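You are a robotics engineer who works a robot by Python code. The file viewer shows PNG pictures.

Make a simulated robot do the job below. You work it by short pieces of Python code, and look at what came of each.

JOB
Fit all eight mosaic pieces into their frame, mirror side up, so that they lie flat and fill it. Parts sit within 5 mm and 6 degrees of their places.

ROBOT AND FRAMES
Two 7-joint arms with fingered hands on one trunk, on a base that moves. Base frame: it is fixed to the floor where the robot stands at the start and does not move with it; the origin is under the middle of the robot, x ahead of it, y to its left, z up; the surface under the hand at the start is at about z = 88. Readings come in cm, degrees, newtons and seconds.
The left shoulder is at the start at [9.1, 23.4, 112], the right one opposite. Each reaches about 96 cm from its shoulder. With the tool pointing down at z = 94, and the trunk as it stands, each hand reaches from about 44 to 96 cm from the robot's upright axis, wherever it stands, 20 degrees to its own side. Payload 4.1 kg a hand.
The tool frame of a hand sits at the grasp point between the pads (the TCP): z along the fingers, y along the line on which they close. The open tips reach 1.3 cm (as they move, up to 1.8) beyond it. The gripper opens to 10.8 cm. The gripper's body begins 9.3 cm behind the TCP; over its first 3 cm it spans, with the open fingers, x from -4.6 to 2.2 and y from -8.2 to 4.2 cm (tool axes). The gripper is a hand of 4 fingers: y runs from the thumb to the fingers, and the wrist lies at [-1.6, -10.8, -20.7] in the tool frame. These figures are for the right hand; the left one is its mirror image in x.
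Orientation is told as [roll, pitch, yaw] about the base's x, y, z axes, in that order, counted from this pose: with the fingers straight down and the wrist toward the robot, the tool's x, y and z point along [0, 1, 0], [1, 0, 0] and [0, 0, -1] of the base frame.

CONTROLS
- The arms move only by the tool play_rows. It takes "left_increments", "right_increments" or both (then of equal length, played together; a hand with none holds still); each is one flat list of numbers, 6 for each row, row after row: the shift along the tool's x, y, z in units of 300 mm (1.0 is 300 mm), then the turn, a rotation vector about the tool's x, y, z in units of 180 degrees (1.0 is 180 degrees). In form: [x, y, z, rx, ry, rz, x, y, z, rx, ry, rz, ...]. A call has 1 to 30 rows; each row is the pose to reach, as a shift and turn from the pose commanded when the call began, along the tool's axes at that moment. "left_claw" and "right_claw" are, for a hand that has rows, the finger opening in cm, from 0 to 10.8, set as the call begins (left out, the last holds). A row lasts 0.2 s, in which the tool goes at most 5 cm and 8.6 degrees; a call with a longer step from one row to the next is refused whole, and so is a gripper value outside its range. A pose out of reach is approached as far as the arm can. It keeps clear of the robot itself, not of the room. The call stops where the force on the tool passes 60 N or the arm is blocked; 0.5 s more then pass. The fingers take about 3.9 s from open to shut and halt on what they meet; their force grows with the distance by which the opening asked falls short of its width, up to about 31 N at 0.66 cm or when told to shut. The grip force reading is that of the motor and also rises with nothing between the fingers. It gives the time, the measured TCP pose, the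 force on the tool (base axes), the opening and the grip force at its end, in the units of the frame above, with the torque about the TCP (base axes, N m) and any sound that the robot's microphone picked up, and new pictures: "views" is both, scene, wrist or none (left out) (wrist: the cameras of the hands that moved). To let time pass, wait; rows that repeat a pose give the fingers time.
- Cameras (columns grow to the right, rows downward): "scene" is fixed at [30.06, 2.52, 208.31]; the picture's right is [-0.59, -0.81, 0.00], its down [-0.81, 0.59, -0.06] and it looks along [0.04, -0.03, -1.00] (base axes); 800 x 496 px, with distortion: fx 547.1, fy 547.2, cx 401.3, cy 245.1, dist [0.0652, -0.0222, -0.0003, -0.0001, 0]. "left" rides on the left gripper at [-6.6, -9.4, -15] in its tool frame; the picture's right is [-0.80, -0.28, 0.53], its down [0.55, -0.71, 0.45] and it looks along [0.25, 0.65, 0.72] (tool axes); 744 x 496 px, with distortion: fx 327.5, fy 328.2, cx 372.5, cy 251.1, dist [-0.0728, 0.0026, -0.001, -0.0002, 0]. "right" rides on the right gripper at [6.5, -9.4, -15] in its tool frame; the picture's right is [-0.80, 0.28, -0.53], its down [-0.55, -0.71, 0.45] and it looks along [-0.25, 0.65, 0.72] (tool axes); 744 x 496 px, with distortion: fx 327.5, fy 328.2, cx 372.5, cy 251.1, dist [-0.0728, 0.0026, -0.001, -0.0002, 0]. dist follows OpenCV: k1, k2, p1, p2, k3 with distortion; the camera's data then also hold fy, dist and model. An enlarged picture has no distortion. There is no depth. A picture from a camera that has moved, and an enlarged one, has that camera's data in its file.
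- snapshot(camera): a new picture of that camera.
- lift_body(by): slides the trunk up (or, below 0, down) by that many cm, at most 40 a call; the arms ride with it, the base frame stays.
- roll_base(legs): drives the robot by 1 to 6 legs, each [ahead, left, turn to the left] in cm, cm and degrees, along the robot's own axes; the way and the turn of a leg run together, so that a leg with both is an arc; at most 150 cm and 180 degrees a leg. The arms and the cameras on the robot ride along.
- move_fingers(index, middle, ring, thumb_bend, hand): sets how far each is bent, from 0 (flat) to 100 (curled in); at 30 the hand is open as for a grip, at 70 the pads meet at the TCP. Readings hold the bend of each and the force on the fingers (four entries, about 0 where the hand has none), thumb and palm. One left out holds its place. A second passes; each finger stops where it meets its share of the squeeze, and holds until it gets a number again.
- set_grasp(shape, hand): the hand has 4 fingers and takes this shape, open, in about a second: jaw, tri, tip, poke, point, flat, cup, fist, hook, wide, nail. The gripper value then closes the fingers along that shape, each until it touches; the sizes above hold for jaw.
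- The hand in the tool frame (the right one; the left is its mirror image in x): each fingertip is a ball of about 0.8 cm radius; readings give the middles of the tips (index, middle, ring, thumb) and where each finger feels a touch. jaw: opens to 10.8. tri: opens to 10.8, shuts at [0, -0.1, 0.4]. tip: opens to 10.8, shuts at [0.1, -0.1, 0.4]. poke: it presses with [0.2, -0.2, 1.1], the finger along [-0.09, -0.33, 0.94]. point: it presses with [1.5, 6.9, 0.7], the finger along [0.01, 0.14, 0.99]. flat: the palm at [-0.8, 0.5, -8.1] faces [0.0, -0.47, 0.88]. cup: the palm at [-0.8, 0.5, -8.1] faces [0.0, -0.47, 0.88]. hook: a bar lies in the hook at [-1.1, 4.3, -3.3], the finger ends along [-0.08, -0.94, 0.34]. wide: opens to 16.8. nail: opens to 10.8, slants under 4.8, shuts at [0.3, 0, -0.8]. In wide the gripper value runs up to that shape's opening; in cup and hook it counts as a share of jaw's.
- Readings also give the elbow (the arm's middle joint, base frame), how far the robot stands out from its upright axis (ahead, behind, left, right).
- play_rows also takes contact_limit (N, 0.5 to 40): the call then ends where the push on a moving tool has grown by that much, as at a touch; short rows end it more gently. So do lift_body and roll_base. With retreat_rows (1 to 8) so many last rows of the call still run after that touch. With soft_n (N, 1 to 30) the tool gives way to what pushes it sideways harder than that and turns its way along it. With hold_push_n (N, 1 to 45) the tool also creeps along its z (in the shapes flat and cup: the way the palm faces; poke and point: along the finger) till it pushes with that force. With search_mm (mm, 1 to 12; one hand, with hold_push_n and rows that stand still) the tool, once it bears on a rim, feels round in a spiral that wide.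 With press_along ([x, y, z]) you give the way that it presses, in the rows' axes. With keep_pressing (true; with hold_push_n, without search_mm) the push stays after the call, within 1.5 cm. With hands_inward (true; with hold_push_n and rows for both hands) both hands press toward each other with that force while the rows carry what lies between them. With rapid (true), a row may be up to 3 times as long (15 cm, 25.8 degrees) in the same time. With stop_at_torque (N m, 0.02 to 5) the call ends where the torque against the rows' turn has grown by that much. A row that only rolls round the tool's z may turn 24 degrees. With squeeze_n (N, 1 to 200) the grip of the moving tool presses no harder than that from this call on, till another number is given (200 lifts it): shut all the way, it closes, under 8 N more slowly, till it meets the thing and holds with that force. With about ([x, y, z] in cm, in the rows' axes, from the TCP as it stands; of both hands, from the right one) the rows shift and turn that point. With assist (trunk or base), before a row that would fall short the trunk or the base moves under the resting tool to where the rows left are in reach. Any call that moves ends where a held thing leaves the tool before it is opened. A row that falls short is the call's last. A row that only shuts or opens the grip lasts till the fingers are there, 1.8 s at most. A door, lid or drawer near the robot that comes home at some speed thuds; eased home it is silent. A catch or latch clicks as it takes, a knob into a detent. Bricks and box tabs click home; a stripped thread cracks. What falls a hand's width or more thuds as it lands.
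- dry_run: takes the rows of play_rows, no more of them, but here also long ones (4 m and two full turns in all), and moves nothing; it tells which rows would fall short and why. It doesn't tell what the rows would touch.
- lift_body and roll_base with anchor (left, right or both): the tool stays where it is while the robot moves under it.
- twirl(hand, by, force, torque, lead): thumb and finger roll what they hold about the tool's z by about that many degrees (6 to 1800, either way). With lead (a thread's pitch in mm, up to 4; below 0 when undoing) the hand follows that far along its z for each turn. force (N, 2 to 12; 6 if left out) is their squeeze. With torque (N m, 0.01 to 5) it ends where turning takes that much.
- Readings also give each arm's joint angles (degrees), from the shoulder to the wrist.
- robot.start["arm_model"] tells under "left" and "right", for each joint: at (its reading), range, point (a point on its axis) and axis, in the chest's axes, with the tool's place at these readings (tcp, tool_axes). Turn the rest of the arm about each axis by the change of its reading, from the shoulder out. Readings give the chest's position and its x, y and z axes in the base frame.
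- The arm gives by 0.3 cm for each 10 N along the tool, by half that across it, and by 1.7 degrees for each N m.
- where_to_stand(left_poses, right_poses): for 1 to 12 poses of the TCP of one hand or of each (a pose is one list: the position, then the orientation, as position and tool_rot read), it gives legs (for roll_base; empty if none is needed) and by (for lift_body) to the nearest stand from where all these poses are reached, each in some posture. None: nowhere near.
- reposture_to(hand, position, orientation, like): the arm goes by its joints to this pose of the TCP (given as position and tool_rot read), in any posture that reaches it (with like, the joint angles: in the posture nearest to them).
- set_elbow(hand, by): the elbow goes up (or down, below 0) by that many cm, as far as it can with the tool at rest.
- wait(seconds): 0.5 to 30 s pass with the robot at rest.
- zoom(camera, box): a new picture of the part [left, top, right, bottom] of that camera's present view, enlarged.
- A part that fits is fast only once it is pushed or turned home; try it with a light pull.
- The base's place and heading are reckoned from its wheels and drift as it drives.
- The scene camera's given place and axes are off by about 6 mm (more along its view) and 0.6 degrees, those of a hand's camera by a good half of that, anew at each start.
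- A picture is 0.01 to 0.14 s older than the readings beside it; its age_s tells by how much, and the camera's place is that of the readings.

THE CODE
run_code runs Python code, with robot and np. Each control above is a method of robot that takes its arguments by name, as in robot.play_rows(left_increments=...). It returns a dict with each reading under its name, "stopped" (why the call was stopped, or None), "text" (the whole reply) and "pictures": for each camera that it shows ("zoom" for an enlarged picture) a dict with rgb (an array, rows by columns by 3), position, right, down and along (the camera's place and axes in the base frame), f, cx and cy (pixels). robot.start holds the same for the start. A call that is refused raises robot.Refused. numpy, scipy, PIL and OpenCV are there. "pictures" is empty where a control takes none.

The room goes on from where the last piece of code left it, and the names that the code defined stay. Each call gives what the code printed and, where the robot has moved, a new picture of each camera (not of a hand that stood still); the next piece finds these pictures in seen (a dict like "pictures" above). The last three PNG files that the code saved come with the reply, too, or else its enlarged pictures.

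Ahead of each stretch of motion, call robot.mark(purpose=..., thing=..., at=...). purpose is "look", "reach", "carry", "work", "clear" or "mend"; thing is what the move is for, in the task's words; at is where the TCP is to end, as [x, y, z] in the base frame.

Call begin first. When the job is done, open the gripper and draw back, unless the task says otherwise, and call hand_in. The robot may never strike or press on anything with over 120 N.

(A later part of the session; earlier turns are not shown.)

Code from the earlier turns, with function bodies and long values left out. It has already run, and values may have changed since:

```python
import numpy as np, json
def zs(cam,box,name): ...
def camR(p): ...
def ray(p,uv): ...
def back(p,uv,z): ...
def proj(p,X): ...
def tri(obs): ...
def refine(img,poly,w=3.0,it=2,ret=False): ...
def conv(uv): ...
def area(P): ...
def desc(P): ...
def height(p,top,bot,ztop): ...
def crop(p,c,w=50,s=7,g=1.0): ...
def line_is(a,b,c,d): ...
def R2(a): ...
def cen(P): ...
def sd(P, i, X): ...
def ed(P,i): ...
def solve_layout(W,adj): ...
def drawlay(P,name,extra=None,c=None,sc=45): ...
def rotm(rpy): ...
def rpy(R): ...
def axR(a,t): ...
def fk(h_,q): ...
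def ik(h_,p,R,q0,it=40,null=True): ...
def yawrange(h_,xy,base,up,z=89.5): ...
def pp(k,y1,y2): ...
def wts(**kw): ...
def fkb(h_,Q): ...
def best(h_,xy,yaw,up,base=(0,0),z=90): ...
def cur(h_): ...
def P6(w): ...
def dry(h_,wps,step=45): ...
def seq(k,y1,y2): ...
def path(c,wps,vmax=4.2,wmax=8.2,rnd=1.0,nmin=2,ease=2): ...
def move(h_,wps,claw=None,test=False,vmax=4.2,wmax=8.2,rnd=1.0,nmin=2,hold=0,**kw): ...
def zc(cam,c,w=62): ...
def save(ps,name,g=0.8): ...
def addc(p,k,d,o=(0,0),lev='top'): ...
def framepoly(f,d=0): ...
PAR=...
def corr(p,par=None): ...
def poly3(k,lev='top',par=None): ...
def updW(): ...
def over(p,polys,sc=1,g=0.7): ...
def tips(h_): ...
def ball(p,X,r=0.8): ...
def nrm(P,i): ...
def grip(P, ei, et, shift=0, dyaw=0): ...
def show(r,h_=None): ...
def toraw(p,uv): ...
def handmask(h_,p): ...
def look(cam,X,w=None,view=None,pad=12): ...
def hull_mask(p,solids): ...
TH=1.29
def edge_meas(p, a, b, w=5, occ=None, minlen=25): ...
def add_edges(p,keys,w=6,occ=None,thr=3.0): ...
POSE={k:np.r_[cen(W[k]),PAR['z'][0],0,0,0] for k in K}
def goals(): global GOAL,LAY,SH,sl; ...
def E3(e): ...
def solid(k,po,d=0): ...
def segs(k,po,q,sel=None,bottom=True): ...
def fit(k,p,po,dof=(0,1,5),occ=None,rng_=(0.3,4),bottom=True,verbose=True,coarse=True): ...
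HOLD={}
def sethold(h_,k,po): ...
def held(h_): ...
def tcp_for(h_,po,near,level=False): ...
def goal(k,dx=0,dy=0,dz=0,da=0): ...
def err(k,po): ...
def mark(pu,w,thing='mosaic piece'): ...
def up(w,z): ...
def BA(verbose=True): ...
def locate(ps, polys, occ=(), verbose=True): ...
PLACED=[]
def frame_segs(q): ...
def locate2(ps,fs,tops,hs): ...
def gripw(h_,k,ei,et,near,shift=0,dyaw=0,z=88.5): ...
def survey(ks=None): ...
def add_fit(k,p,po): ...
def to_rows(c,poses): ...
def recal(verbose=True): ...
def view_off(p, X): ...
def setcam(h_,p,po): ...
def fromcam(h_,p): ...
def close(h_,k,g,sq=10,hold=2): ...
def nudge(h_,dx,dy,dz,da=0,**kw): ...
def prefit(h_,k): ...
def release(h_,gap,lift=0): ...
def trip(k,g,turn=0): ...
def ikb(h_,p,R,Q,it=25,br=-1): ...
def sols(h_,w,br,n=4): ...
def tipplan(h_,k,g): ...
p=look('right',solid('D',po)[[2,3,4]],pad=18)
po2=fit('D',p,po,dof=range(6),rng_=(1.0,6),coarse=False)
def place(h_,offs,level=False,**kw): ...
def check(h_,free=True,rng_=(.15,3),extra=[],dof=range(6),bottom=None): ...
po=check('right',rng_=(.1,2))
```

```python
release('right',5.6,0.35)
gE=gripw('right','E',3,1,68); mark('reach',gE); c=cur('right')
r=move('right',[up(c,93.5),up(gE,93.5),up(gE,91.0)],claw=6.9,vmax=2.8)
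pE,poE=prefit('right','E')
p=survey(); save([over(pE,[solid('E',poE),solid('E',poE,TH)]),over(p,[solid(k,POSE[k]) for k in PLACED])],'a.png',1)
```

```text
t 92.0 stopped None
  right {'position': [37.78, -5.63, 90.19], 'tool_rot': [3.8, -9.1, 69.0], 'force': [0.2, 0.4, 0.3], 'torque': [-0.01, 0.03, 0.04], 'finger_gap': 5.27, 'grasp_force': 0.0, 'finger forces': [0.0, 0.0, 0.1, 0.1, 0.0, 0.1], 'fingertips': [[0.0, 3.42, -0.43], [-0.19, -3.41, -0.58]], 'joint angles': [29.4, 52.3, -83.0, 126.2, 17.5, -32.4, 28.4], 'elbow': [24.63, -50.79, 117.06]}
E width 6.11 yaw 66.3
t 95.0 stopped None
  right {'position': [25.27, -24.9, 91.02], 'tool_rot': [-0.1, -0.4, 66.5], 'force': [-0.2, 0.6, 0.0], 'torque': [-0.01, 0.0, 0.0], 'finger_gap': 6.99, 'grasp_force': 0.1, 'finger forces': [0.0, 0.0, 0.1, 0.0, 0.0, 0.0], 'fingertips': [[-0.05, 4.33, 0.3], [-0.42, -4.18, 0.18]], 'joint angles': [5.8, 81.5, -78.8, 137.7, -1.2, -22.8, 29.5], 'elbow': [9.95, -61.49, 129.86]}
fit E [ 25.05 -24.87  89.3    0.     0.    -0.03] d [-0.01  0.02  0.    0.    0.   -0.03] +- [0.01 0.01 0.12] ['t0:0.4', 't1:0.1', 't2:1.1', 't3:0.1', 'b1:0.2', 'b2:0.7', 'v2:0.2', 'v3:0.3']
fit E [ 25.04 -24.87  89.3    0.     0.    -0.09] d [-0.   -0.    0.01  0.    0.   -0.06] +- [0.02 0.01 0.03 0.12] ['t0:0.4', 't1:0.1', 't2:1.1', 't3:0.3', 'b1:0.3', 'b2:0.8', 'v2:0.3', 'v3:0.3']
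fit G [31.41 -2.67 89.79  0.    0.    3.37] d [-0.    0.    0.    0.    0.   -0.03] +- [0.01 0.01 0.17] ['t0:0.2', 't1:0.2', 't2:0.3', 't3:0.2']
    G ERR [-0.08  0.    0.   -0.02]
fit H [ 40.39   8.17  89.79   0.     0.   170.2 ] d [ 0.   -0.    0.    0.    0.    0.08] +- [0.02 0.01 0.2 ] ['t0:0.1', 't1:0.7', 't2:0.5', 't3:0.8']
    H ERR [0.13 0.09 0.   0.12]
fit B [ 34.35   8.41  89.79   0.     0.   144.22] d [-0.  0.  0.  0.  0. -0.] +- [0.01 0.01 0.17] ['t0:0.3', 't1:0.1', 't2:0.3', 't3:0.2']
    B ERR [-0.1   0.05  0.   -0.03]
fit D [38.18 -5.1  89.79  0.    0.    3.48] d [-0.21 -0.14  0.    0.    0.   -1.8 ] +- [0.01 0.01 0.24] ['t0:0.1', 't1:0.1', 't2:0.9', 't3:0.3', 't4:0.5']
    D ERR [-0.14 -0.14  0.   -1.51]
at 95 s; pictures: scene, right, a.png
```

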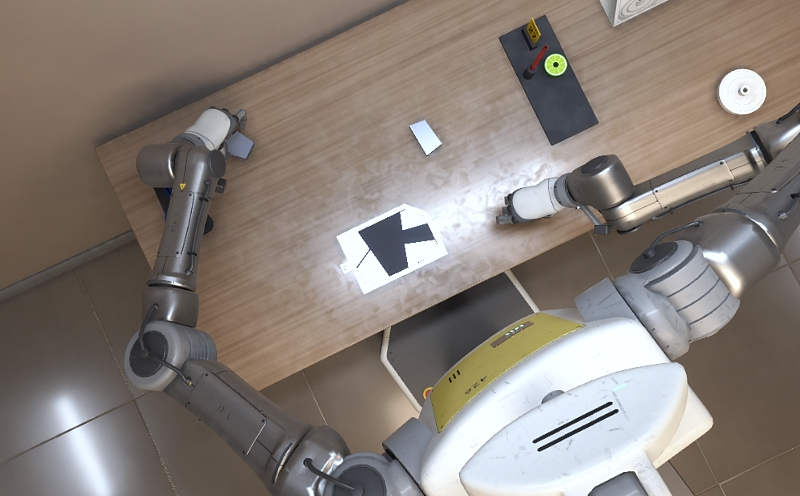

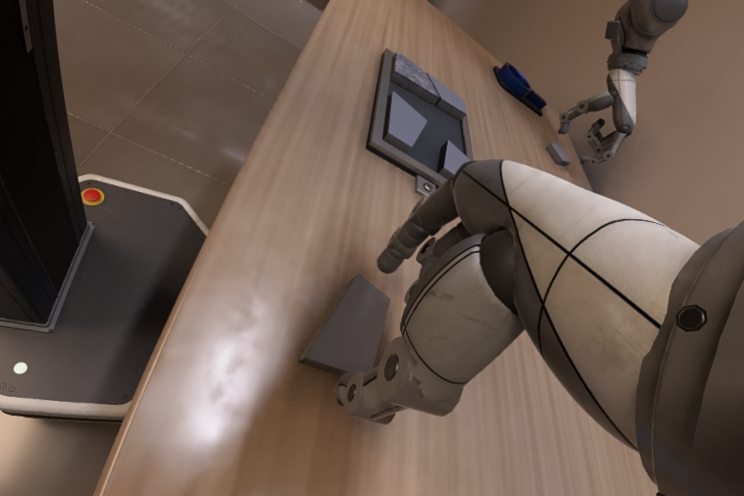

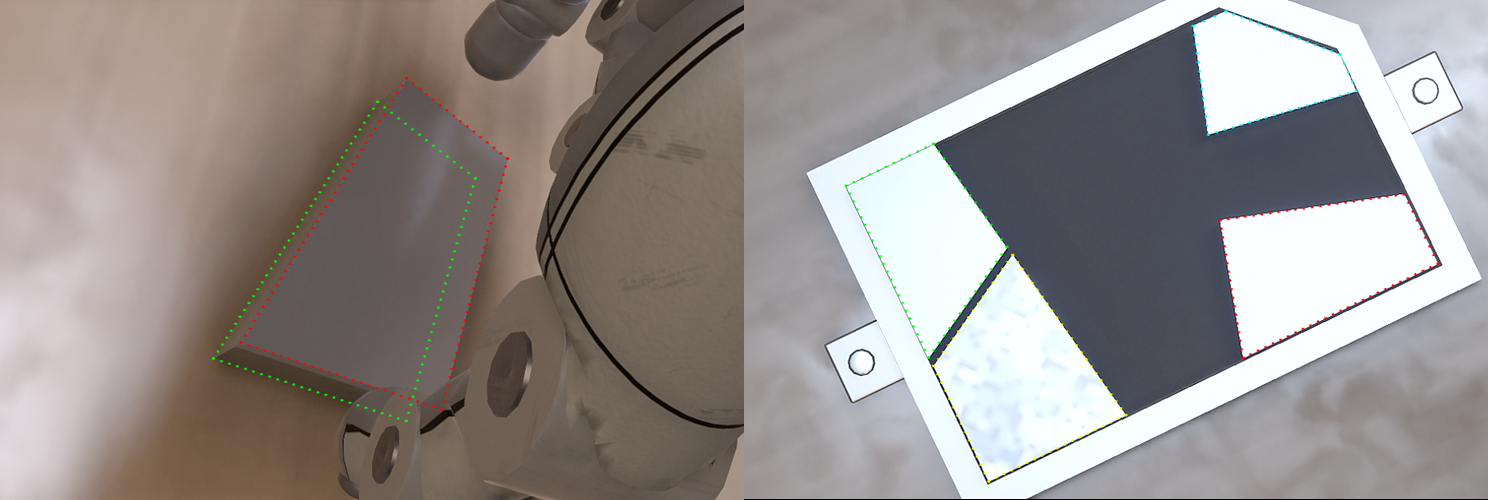

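```python
pd_=look('right',solid('D',POSE['D'])); save([pd_,over(pd_,[solid(k,POSE[k]) for k in PLACED]+[solid('D',POSE['D'],TH)])],'b.png',0.8)
r=robot.set_grasp(shape='tip',hand='right'); show(r,'right')
POSE['E']=poE; gE=gripw('right','E',3,1,68,z=89.45)
r=move('right',[up(gE,90.2),gE],claw=7.0,vmax=0.35,contact_limit=3)
p=look('right',solid('E',poE),pad=40); T=tips('right'); save([over(p,[ball(p,T[0]),ball(p,T[3]),solid('E',poE)])],'a.png',1)
pE,poE=prefit('right','E')
```

```text
t 95.9 stopped None
  right {'position': [25.25, -24.9, 91.04], 'tool_rot': [-0.2, -0.3, 66.4], 'force': [0.2, 0.5, 0.0], 'torque': [0.02, -0.02, 0.03], 'finger_gap': 10.51, 'grasp_force': 0.1, 'finger forces': [0.0, 0.0, 0.1, 0.0, 0.0, 0.0], 'fingertips': [[0.0, 6.19, 0.23], [-0.67, -6.03, 0.19]], 'joint angles': [5.8, 81.5, -78.8, 137.8, -1.2, -22.9, 29.5], 'elbow': [9.95, -61.49, 129.86]}
E width 6.11 yaw 66.2
t 97.7 stopped None
  right {'position': [25.27, -24.4, 89.36], 'tool_rot': [0.1, 0.2, 66.6], 'force': [0.4, 0.6, 0.0], 'torque': [0.01, -0.02, 0.02], 'finger_gap': 7.0, 'grasp_force': 0.0, 'finger forces': [0.1, 0.0, 0.1, 0.1, 0.0, 0.0], 'fingertips': [[-0.01, 4.2, 0.42], [-0.45, -4.25, 0.3]], 'joint angles': [6.0, 78.8, -79.4, 135.6, -1.1, -23.7, 28.9], 'elbow': [9.78, -60.6, 128.05]}
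fit E [ 25.21 -24.89  89.3    0.     0.    -0.22] d [ 0.16 -0.02  0.    0.    0.   -0.19] +- [0.01 0.01 0.16] ['t1:0.3', 't2:1.1', 't3:0.9', 'b1:0.2', 'b2:1.1', 'v2:0.3']
fit E [ 25.16 -24.91  89.4    0.     0.    -0.25] d [-0.05 -0.03  0.1   0.    0.   -0.03] +- [0.03 0.02 0.06 0.16] ['t1:0.2', 't2:0.7', 't3:0.1', 'b1:0.3', 'b2:1.2', 'v2:0.4']
at 98 s; pictures: scene, right, b.png, a.png
```

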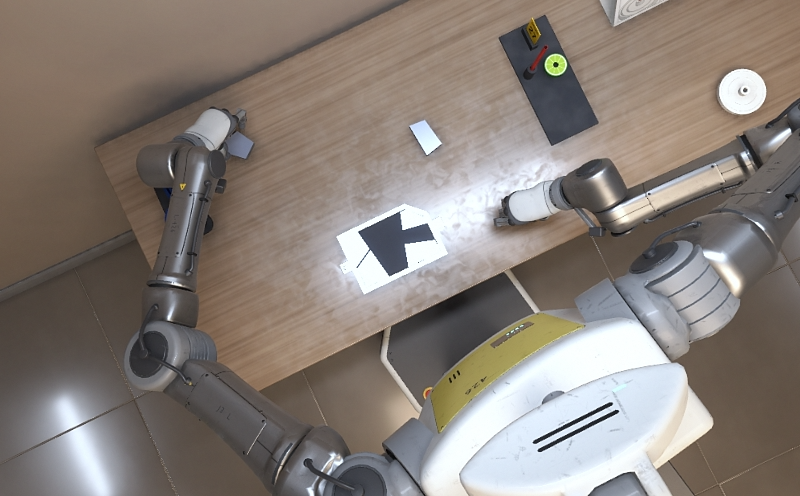

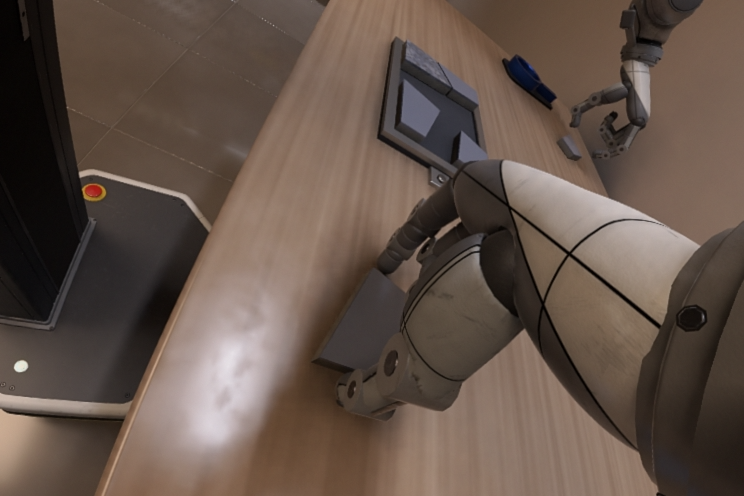

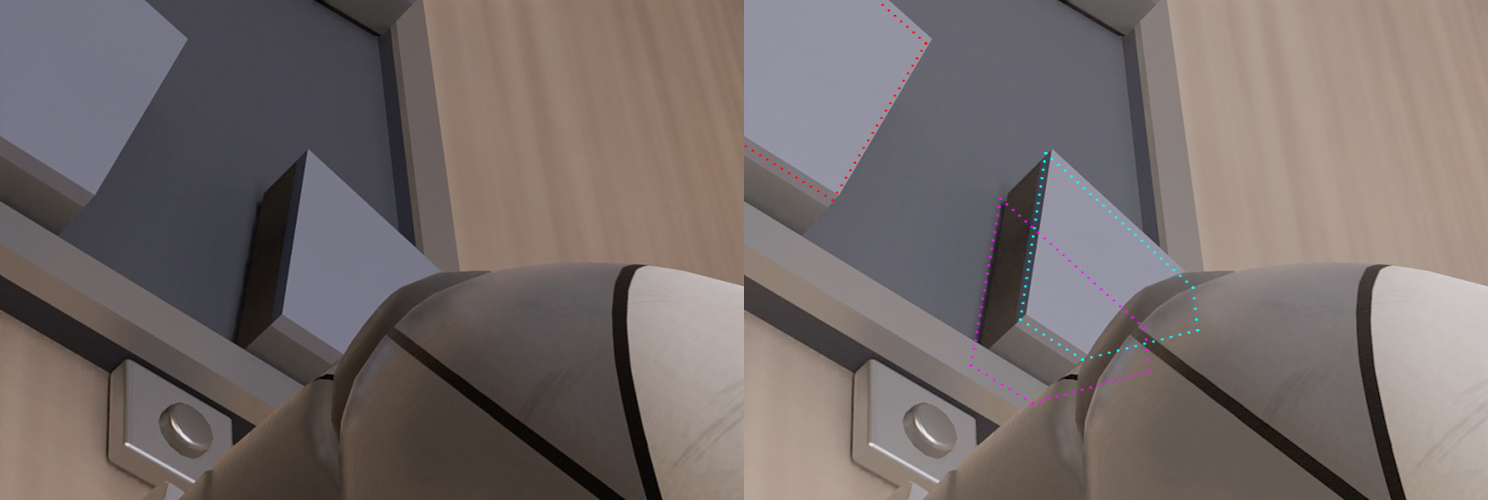

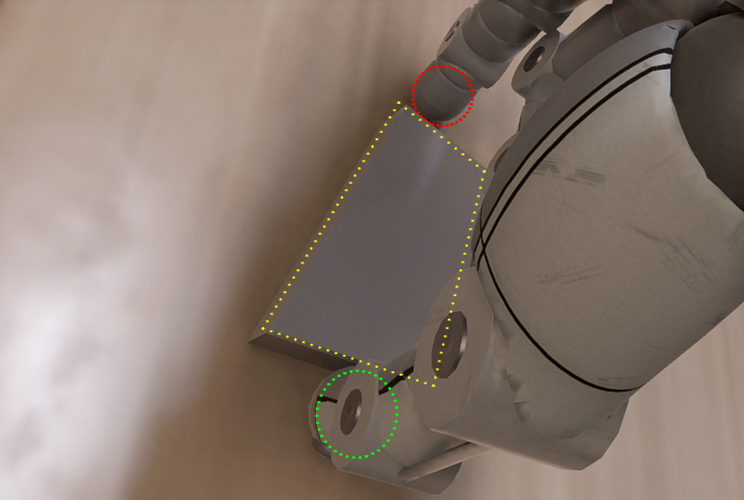

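```python
POSE['E']=poE; gE=gripw('right','E',3,1,68,shift=.1,z=89.52)
close('right','E',gE)
def gap(P,Q): return max(max(sd(P,i,Q).min() for i in range(len(P))),max(sd(Q,i,P).min() for i in range(len(Q))))
def gaps(k,po,ks=None):
    P=solid(k,po)[:,:2]; d={j:round(float(gap(P,solid(j,POSE[j])[:,:2])),2) for j in (ks or PLACED) if j!=k}; Wl=framepoly(PAR['frame'],-0.1)
    d.update({f'w{i}':round(float(-sd(Wl,i,P).max()),2) for i in range(5)}); return {a:b for a,b in d.items() if b<1.2}
for o_ in [(0,0,0,0),(-.12,-.05,0,-.5),(-.45,-1.5,0,-.5),(-.55,-2,0,-.5)]: print(o_,gaps('E',goal('E',*o_)))
```

```text
E width 6.14 yaw 66.1
t 99.6 stopped None
  right {'position': [25.29, -24.52, 89.42], 'tool_rot': [0.1, 0.2, 65.9], 'force': [0.0, -0.1, -0.8], 'mean force': [-0.03, -0.04, 0.34], 'torque': [0.02, 0.04, 0.0], 'finger_gap': 5.66, 'grasp_force': 9.6, 'finger forces': [9.0, 0.0, 0.0, 0.0, 9.2, 0.0], 'fingertips': [[-0.01, 3.21, 0.4], [-0.45, -3.8, 0.26]], 'touch': [[0.11, 2.76, 0.4], None, None, [-0.26, -3.29, 0.29]], 'joint angles': [5.6, 79.3, -78.9, 135.8, -1.1, -23.5, 29.3], 'elbow': [9.8, -61.13, 128.38]}
fit E [ 25.16 -25.04  89.3    0.     0.     0.05] d [-0.05 -0.15  0.    0.    0.    0.27] +- [0.01 0.01 0.18] ['t1:0.1', 't2:0.8', 't3:0.3', 'b1:0.2', 'b2:1.4', 'v2:0.4']
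in hand [-0.1  -0.52  0.13] tilt [ 0.1 -0.2]
(0, 0, 0, 0) {'G': 0.18, 'D': -0.09, 'w2': 0.09}
(-0.12, -0.05, 0, -0.5) {'G': 0.06, 'D': 0.05, 'w2': 0.03}
(-0.45, -1.5, 0, -0.5) {'G': 0.2, 'D': 0.16, 'w1': 0.46, 'w2': -1.42}
(-0.55, -2, 0, -0.5) {'G': 0.26, 'D': 0.19, 'w1': 0.18, 'w2': -1.92}
at 100 s; pictures: scene, right, g.png
```

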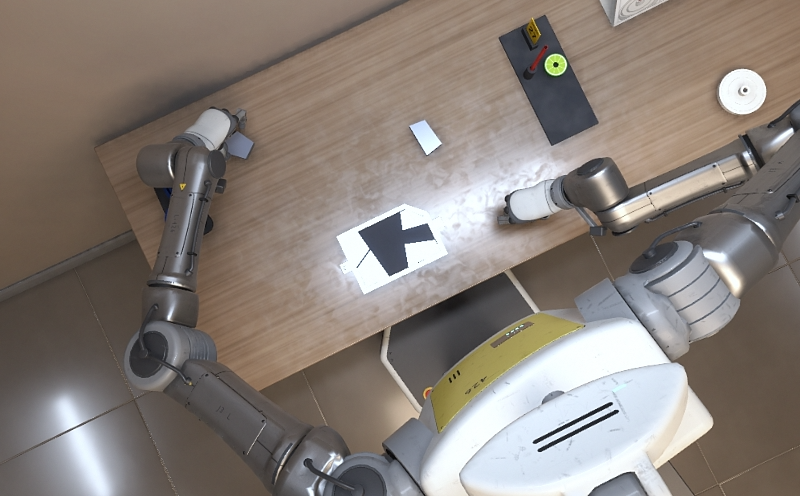

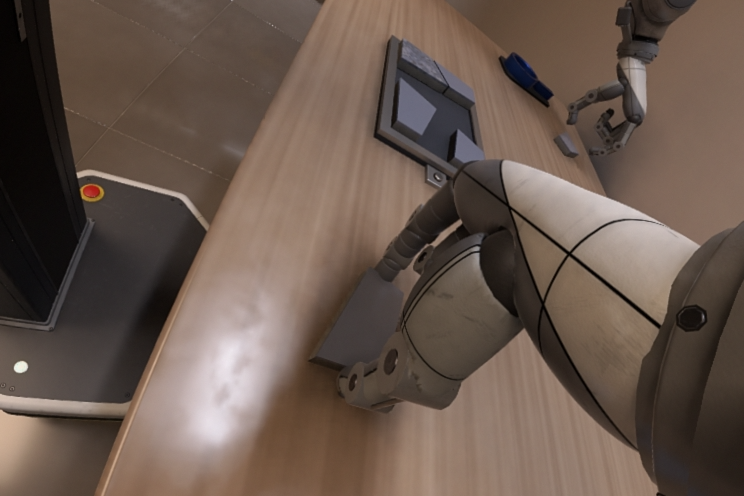

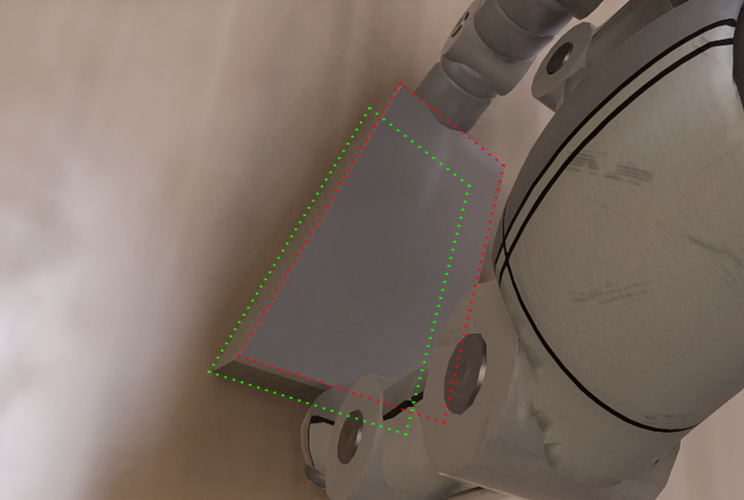

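```python
tg=tcp_for('right',goal('E',-.56,-2,1.8,-.3),70); c=cur('right'); print(tg)
mark('carry',tcp_for('right',goal('E'),70))
r=move('right',[up(c,93.3),up(tg,93.3),tg],vmax=2.8)
po=check('right'); print(gaps('E',po))
```

```text
[34.05 -5.72 91.72  0.    0.   68.84]
t 102.5 stopped None
  right {'position': [34.08, -5.98, 91.9], 'tool_rot': [-0.2, -0.2, 68.7], 'force': [0.6, 0.2, 0.2], 'torque': [0.03, 0.0, 0.01], 'finger_gap': 5.61, 'grasp_force': 10.1, 'finger forces': [9.0, 0.0, 0.0, 0.0, 9.2, 0.0], 'fingertips': [[-0.01, 3.21, 0.4], [-0.45, -3.8, 0.26]], 'touch': [[-0.04, 2.8, 0.37], None, None, [-0.31, -3.15, 0.29]], 'joint angles': [29.4, 50.0, -84.7, 135.3, 13.6, -52.6, 31.1], 'elbow': [24.86, -49.87, 115.84]}
view v_r102.5 [-0.08  0.25  0.24  0.18  0.02  0.03] n 21 rms 0.59
as held before [-0.61 -1.91  1.67 -0.5 ]
fit E [33.64 -6.1  91.47  4.38 -0.55  3.56] d [-0.27  0.04  0.01  4.01 -0.27  0.77] +- [0.02 0.02 0.05 0.62 0.76 0.16] ['t1:0.8', 't2:0.3', 'b1:0.3', 'b2:1.5', 'v2:0.2', 'v3:0.8']
ERR [-0.89 -1.92  1.68  0.27] tilt [ 4.38 -0.55]
in hand [ 0.36 -0.28  0.43] tilt [-1.54 -4.  ]
{'G': -0.09, 'D': 0.53, 'w1': 0.47, 'w2': -1.83}
at 103 s; pictures: scene, right, a.png
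```

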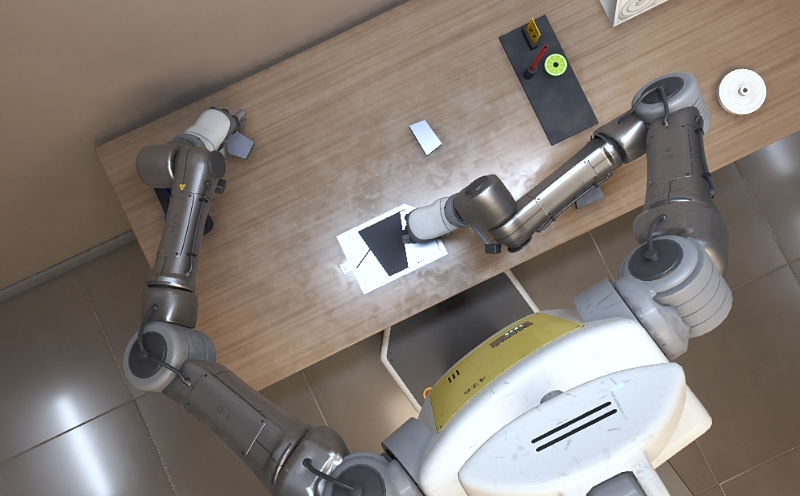

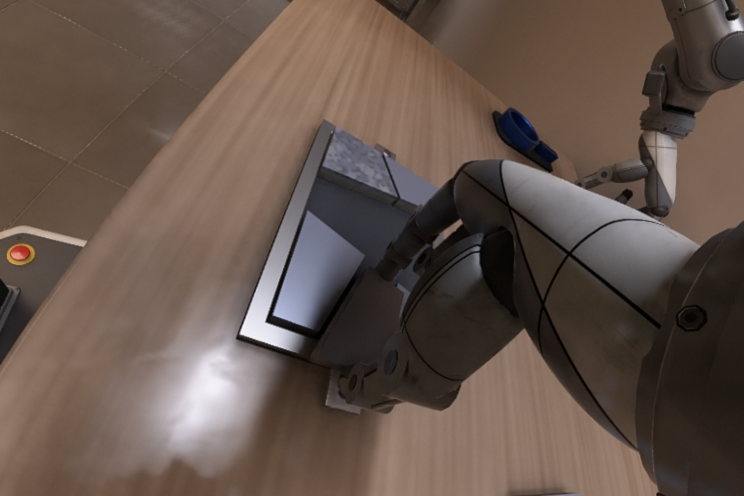

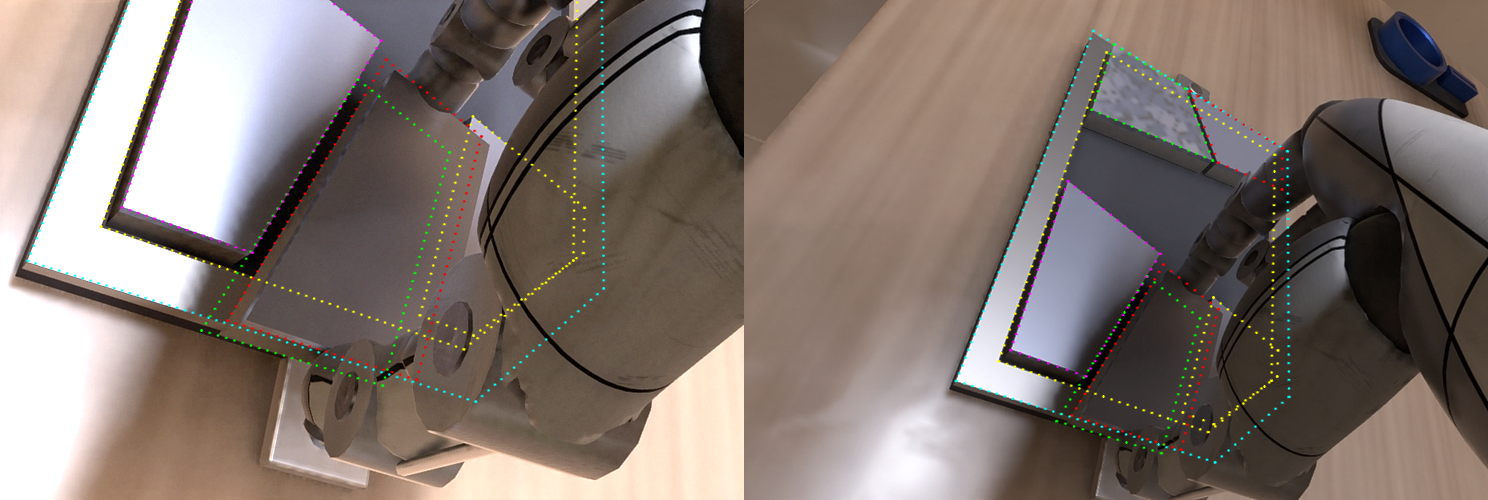

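```python
def bright(p,k=2.2): p['rgb']=np.clip(p['rgb'].astype(float)*k,0,255).astype(np.uint8); p.pop('g',None); return p
pe=goal('E',-.61,-1.91,1.67,-.5); pe[3:5]=[.37,-.28]
p=bright(look('right',solid('E',pe),pad=18))
po=fit('E',p,pe,dof=range(6),rng_=(.4,2),coarse=False); print(err('E',po),gaps('E',po))
ps_=look('scene',solid('E',po),w=30)
save([over(p,[solid('E',po),solid('E',po,TH)],g=1),over(ps_,[solid('E',po)],g=1)],'a.png',1)
```

```text
fit E [33.95 -6.1  91.39 -0.61 -2.37  2.51] d [ 0.04  0.04 -0.07 -0.98 -2.09 -0.29] +- [0.05 0.03 0.13 0.51 0.6  0.14] ['t1:0.8', 't2:0.4', 'b1:0.4', 'b2:0.8', 'v2:0.8', 'v3:0.4']
[-0.58 -1.86  1.6  -0.79] {'G': 0.18, 'D': 0.25, 'w1': 0.31, 'w2': -1.79}
at 103 s; pictures: a.png
```

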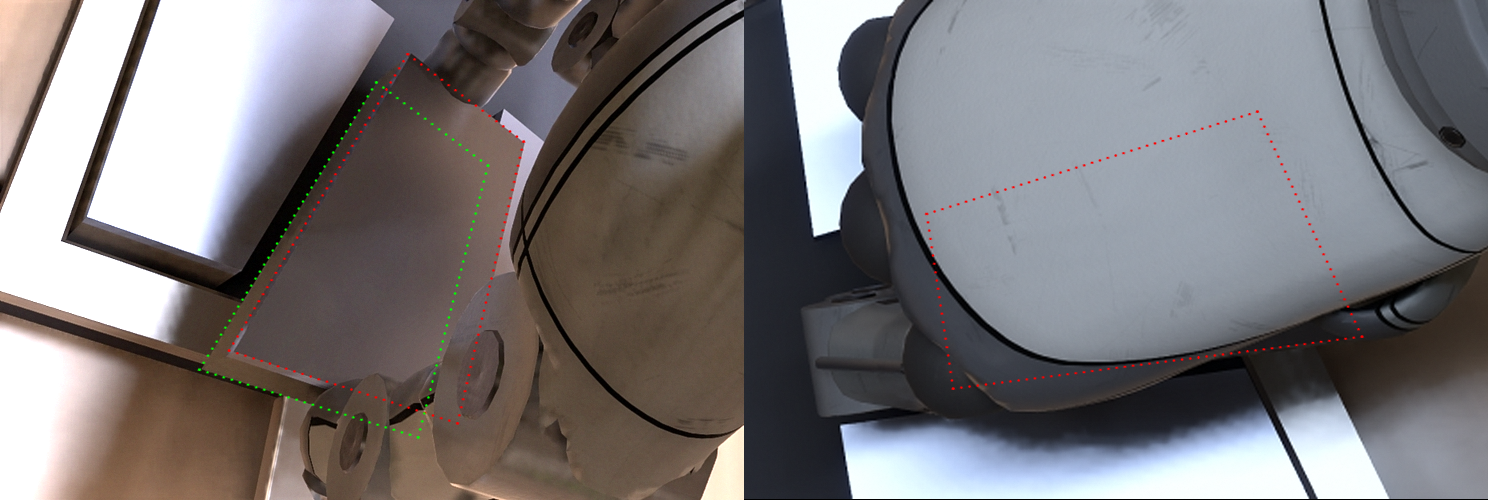

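```python
def segs(k,po,q,sel=None,bottom=True):
    T=solid(k,po);B=solid(k,po,TH-0.1); n=len(T)
    if sel is None:
        vis=[np.r_[nrm(T[:,:2],i),0]@(q['position']-T[i])/np.linalg.norm(q['position']-T[i])>0.12 for i in range(n)]
        sel=[('t',i) for i in range(n)]+([('b',i) for i in range(n) if vis[i]]+[('v',i) for i in range(n) if vis[i] or vis[i-1]] if bottom else [])
    return np.array([ed(T,i) if s=='t' else ed(B,i) if s=='b' else [T[i],B[i]] for s,i in sel]),sel
po=fit('E',p,pe,dof=range(6),rng_=(.4,2),coarse=False); print(err('E',po),gaps('E',po))
sethold('right','E',po); setcam('right',p,po)
r=place('right',[(-.54,-1.85,.8,-.3),(-.08,-1.65,.78,0),(-.03,0,.75,0)],rnd=.5)
po=check('right',free=False); print(gaps('E',po))
```

```text
fit E [33.91 -6.14 91.44 -1.45 -1.47  2.34] d [-0.   -0.   -0.02 -1.82 -1.19 -0.46] +- [0.05 0.03 0.13 0.5  0.56 0.14] ['t1:0.2', 't2:0.3', 'b1:0.0', 'b2:0.3', 'v2:0.8', 'v3:0.3']
[-0.61 -1.91  1.65 -0.96] {'G': 0.16, 'D': 0.28, 'w1': 0.3, 'w2': -1.84}
in hand [ 0.1  -0.21  0.46] tilt [1.73 0.94]
t 104.8 stopped None
  right {'position': [35.1, -4.0, 90.87], 'tool_rot': [0.1, 0.3, 69.6], 'force': [-0.3, 0.2, -0.6], 'torque': [0.03, -0.02, 0.0], 'finger_gap': 5.63, 'grasp_force': 10.2, 'finger forces': [9.3, 0.0, 0.0, 0.1, 9.3, 0.0], 'fingertips': [[0.09, 3.37, 0.38], [-0.45, -3.8, 0.26]], 'touch': [[0.05, 2.79, 0.39], None, None, [-0.25, -3.17, 0.25]], 'joint angles': [32.0, 46.7, -85.9, 131.9, 15.4, -52.3, 31.3], 'elbow': [26.78, -47.59, 115.21]}
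view v_r104.8 [-0.03  0.13  0.26  0.16  0.06 -0.03] n 20 rms 0.52
as held before [0.02 0.1  0.72 0.06]
fit E [34.83 -4.28 90.51 -2.02 -0.6   4.18] d [-0.06  0.   -0.   -0.21  0.5   0.82] +- [0.02 0.03 0.03 1.16 0.91 0.26] ['t1:0.2', 't2:0.1']
ERR [-0.04  0.09  0.72  0.89] tilt [-2.02 -0.6 ]
in hand [ 0.15 -0.35  0.36] tilt [1.49 1.29]
{'G': 0.07, 'D': -0.07, 'w2': 0.14}
at 105 s; pictures: scene, right, a.png
```

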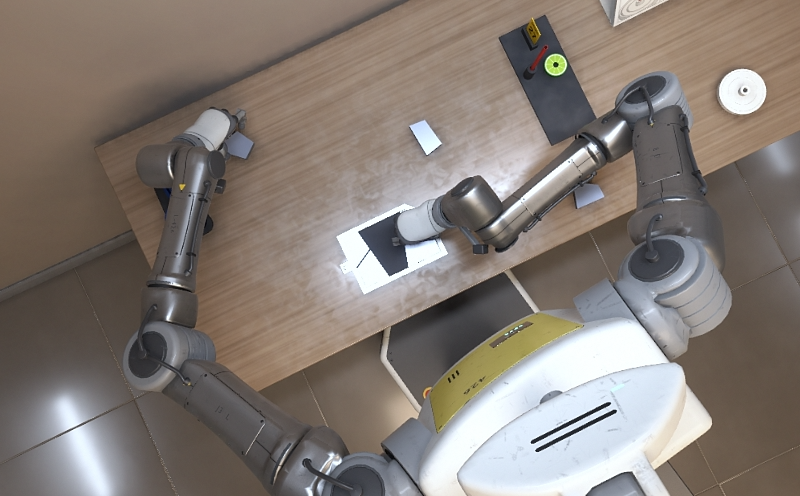

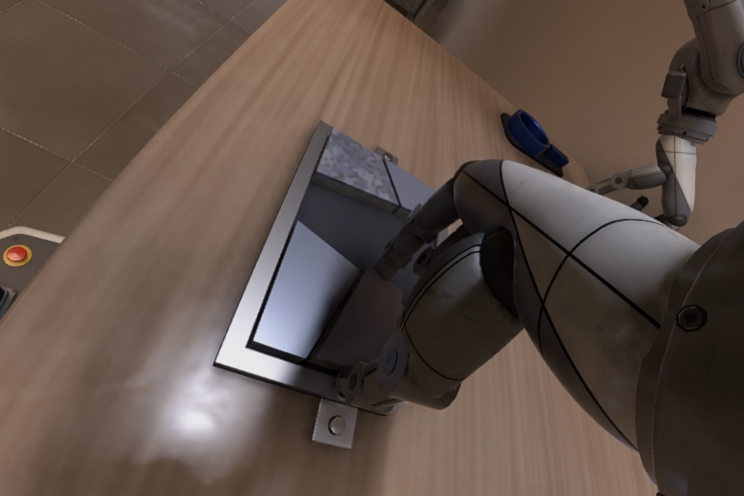

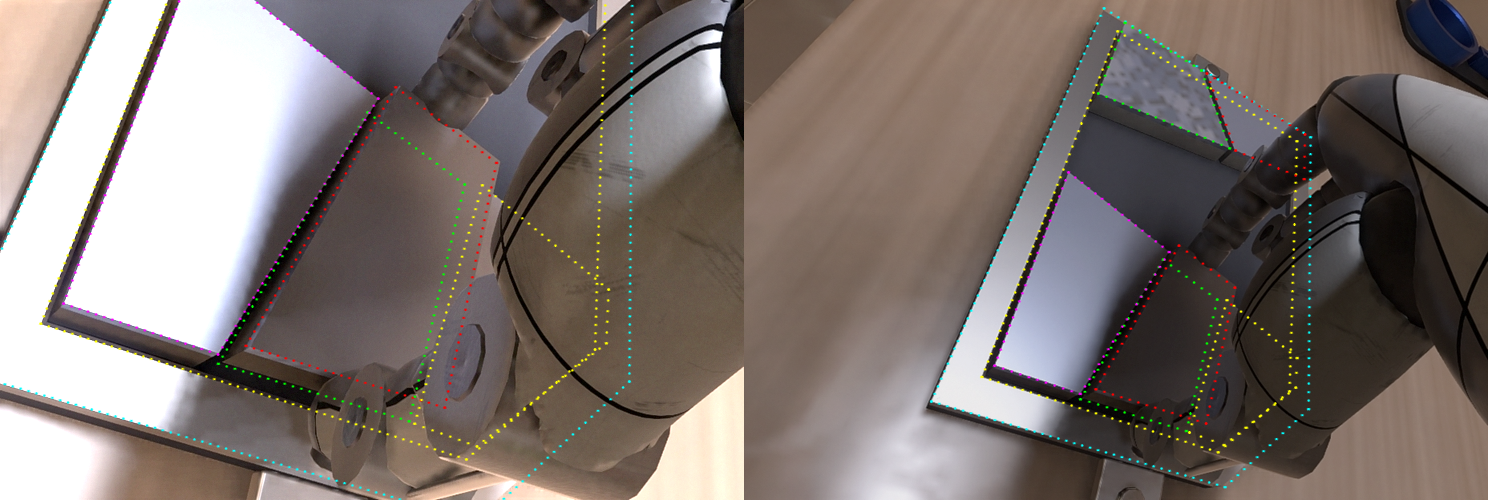

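```python
r=nudge('right',0,-.14,-.45,contact_limit=3)
po=check('right',free=False); print(gaps('E',po))
```

```text
t 106.5 stopped None
  right {'position': [35.03, -4.09, 90.49], 'tool_rot': [0.1, 0.3, 69.6], 'force': [0.8, 0.2, -0.6], 'torque': [-0.03, -0.01, 0.0], 'finger_gap': 5.69, 'grasp_force': 10.1, 'finger forces': [9.0, 0.1, 0.1, 0.0, 9.0, 0.0], 'fingertips': [[0.09, 3.37, 0.38], [-0.45, -3.8, 0.26]], 'touch': [[0.01, 2.82, 0.45], None, None, [-0.35, -3.27, 0.35]], 'joint angles': [31.6, 46.7, -85.9, 131.2, 15.1, -51.6, 31.0], 'elbow': [26.71, -47.99, 115.09]}
view v_r106.5 [-0.14  0.11  0.17  0.16  0.08  0.05] n 20 rms 0.55
as held before [-0.02  0.01  0.24  0.88]
fit E [34.83 -4.38 90.03 -2.02 -0.23  4.03] d [-0.01 -0.02 -0.   -0.01  0.39 -0.14] +- [0.02 0.03 0.03 1.15 0.96 0.27] ['t1:0.2', 't2:0.0']
ERR [-0.03 -0.01  0.24  0.74] tilt [-2.02 -0.23]
in hand [ 0.09 -0.34  0.46] tilt [1.15 1.45]
{'G': 0.12, 'D': -0.09, 'w2': 0.05}
at 107 s; pictures: scene, right, a.png
```

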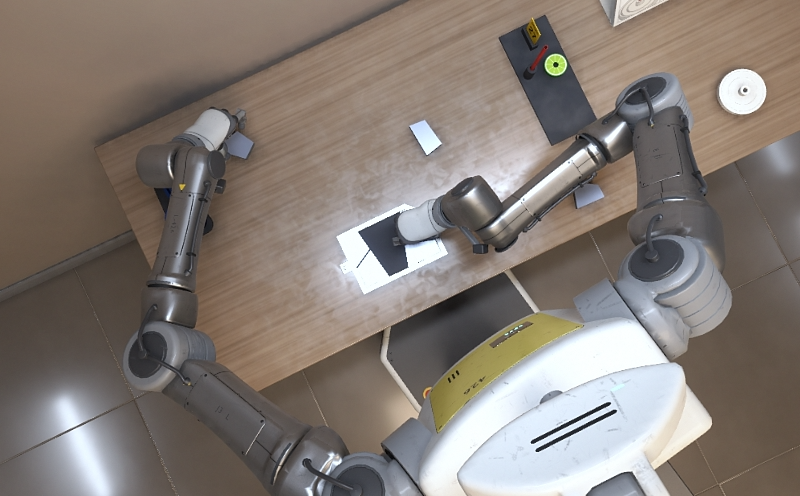

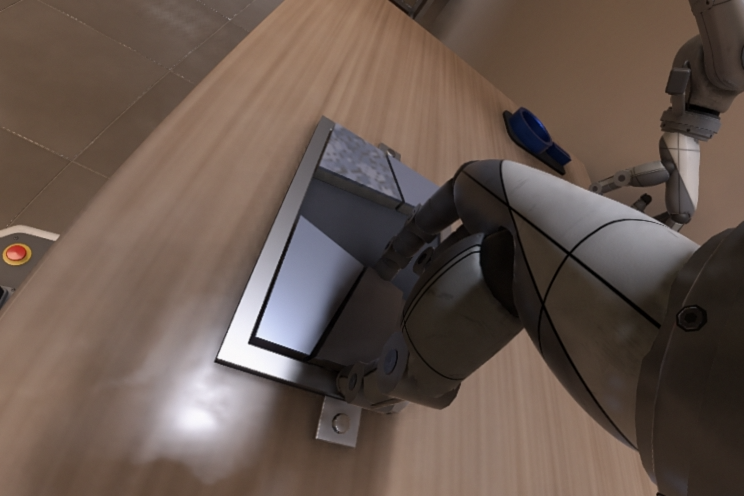

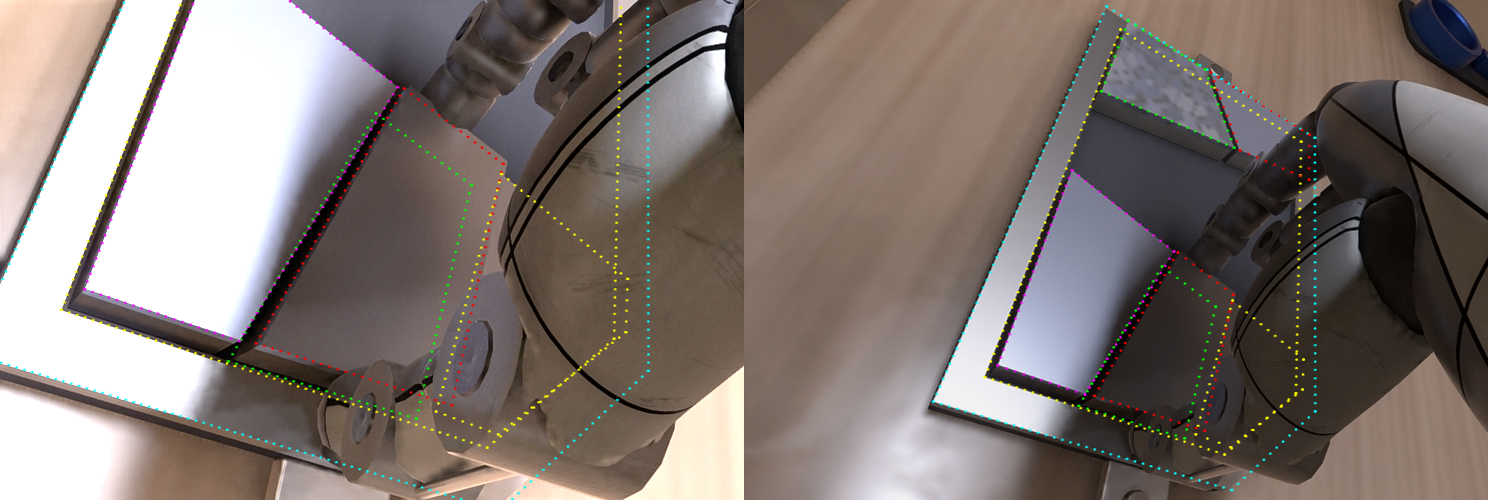

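```python
release('right',6.8)
gF=gripw('right','F',3,1,68,.3,-6,z=89.5); mark('reach',gF); c=cur('right')
r=move('right',[up(c,94),up(gF,94),up(gF,91.3)],vmax=3.2)
pF,poF=prefit('right','F')
p=survey(); save([over(pF,[solid('F',poF),solid('F',poF,TH)]),over(p,[solid(k,POSE[k]) for k in PLACED])],'a.png',1)
```

```text
t 108.0 stopped None
  right {'position': [35.03, -4.09, 90.51], 'tool_rot': [0.1, 0.3, 69.6], 'force': [0.1, -0.1, 0.1], 'mean force': [0.03, 0.14, -0.32], 'torque': [0.0, -0.04, -0.01], 'finger_gap': 6.94, 'grasp_force': 0.1, 'finger forces': [0.1, 0.0, 0.0, 0.0, 0.1, 0.0], 'fingertips': [[0.02, 4.24, 0.39], [-0.47, -4.26, 0.3]], 'joint angles': [31.6, 46.7, -85.9, 131.2, 15.1, -51.6, 31.0], 'elbow': [26.71, -47.99, 115.09]}
F width 5.83 yaw 65.5
t 111.9 stopped None
  right {'position': [19.89, -39.78, 91.08], 'tool_rot': [0.0, -0.2, 65.5], 'force': [-0.1, 0.1, -0.7], 'torque': [-0.01, -0.02, -0.06], 'finger_gap': 6.94, 'grasp_force': 0.1, 'finger forces': [0.0, 0.1, 0.0, 0.1, 0.1, 0.1], 'fingertips': [[0.02, 4.24, 0.39], [-0.47, -4.26, 0.3]], 'joint angles': [-35.0, 93.4, -41.8, 123.7, -7.8, 7.3, 30.7], 'elbow': [1.26, -62.09, 139.71]}
fit F [ 20.47 -39.49  89.3    0.     0.     0.03] d [ 0.17 -0.07  0.    0.    0.    0.03] +- [0.01 0.01 0.14] ['t0:1.5', 't1:0.7', 't2:0.4', 't3:1.7', 'b1:0.5', 'b2:0.6', 'v2:0.1', 'v3:0.2']
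fit F [ 20.41 -39.52  89.43   0.     0.    -0.02] d [-0.06 -0.03  0.13  0.    0.   -0.04] +- [0.02 0.01 0.04 0.13] ['t0:1.0', 't1:0.2', 't2:0.6', 't3:0.2', 'b1:0.3', 'b2:0.4', 'v2:0.2', 'v3:0.2']
fit G [31.41 -2.66 89.79  0.    0.    3.52] d [-0.01  0.    0.    0.    0.    0.15] +- [0.01 0.01 0.17] ['t0:0.3', 't1:0.3', 't2:0.3', 't3:0.4']
    G ERR [-0.08  0.    0.    0.13]
fit H [ 40.39   8.17  89.79   0.     0.   170.18] d [-0.    0.    0.    0.    0.   -0.02] +- [0.02 0.01 0.2 ] ['t0:0.1', 't1:0.7', 't2:0.5', 't3:0.8']
    H ERR [0.13 0.09 0.   0.1 ]
fit B [ 34.35   8.41  89.79   0.     0.   144.2 ] d [ 0.   -0.    0.    0.    0.   -0.02] +- [0.01 0.01 0.17] ['t0:0.4', 't1:0.1', 't2:0.4', 't3:0.2']
    B ERR [-0.1   0.05  0.   -0.05]
fit D [38.29 -5.07 89.79  0.    0.    5.09] d [0.1  0.03 0.   0.   0.   1.61] +- [0.01 0.01 0.23] ['t0:0.0', 't1:0.1', 't2:0.2', 't3:0.1', 't4:0.1']
    D ERR [-0.04 -0.09  0.    0.09]
fit E [34.74 -4.44 89.79  0.    0.    4.15] d [-0.1  -0.06  0.    0.    0.    0.12] +- [0.01 0.02 0.22] ['t0:0.2', 't1:1.4', 't2:0.5', 't3:1.1']
    E ERR [-0.11 -0.09  0.    0.86]
at 112 s; pictures: scene, right, a.png
```

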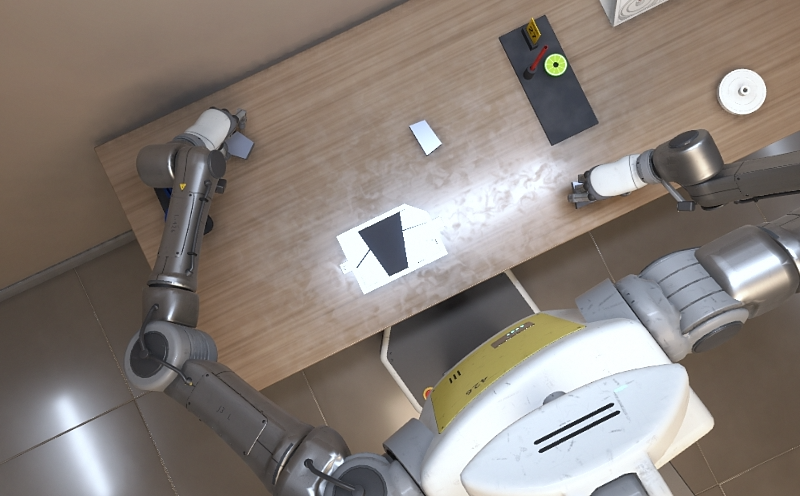

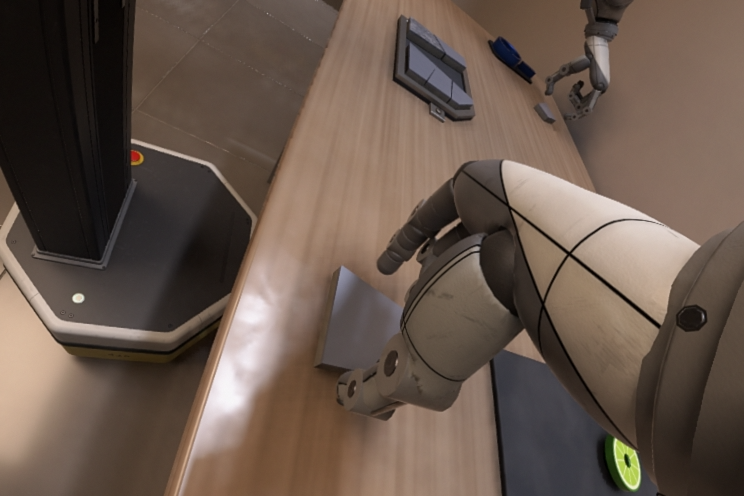

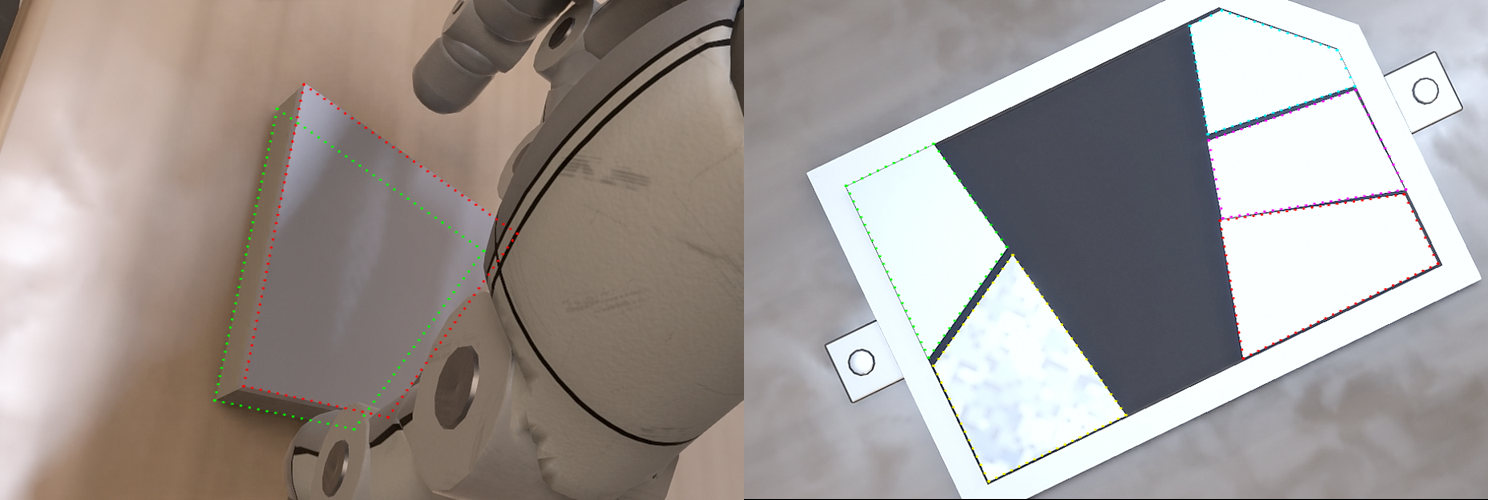

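```python
POSE['F']=poF+[-.04,-.02,.08,0,0,0]
gF=gripw('right','F',3,1,68,.45,-7,z=89.58); tipplan('right','F',gF)
tgt=np.r_[goal('F',-.4,.6)[:2],91.5,0,0,gF[5]+GOAL['F'][5]]
t=dry('right',[gF,up(gF,94),up(tgt,94),up(tgt,90)],step=6)[1].split('\n')[0]; print(t); assert t.startswith('every')
r=move('right',[up(gF,90.4),gF],vmax=0.45,contact_limit=3)
assert max(r['right_finger forces'])<3
close('right','F',up(gF,89.58+0.4*(r['right_position'][2]-89.58)))
```

```text
F width 5.89 yaw 64.7
tip [ 21.8  -35.82  89.19] edge 3 dist [1.36] along 2.48 of 5.97
tip [ 18.61 -43.72  89.28] edge 1 dist [1.36] along 1.75 of 2.98
every row is in reach
t 113.5 stopped None
  right {'position': [20.18, -39.61, 89.6], 'tool_rot': [0.1, -0.2, 65.0], 'force': [1.7, 0.7, 0.1], 'torque': [-0.02, 0.0, 0.0], 'finger_gap': 6.94, 'grasp_force': 0.1, 'finger forces': [0.0, 0.1, 0.1, 0.1, 0.0, 0.0], 'fingertips': [[0.02, 4.24, 0.39], [-0.47, -4.26, 0.3]], 'joint angles': [-30.8, 91.4, -46.2, 121.9, -8.5, 6.9, 31.2], 'elbow': [1.38, -62.11, 138.07]}
t 114.8 stopped None
  right {'position': [19.91, -39.71, 89.53], 'tool_rot': [-0.2, 0.2, 64.6], 'force': [-1.1, -0.5, 0.7], 'mean force': [0.32, 0.26, 0.12], 'torque': [-0.02, -0.05, 0.01], 'finger_gap': 5.47, 'grasp_force': 10.1, 'finger forces': [7.6, 0.1, 0.1, 0.0, 7.0, 0.0], 'fingertips': [[-0.04, 3.14, 0.43], [-0.41, -3.75, 0.23]], 'touch': [[0.0, 2.7, 0.39], None, None, [-0.3, -3.09, 0.34]], 'joint angles': [-31.5, 91.2, -45.6, 122.1, -8.5, 6.1, 31.1], 'elbow': [1.15, -61.77, 137.94]}
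fit F [ 20.18 -39.78  89.38   0.     0.     0.04] d [-0.25 -0.27  0.    0.    0.    0.01] +- [0.01 0.01 0.14] ['t1:0.7', 't2:0.5', 't3:0.6', 'b1:0.9', 'b2:0.5', 'v2:0.3', 'v3:0.3']
in hand [-0.28  0.06  0.15] tilt [-0.2 -0.2]
at 115 s; pictures: scene, right, g.png
```

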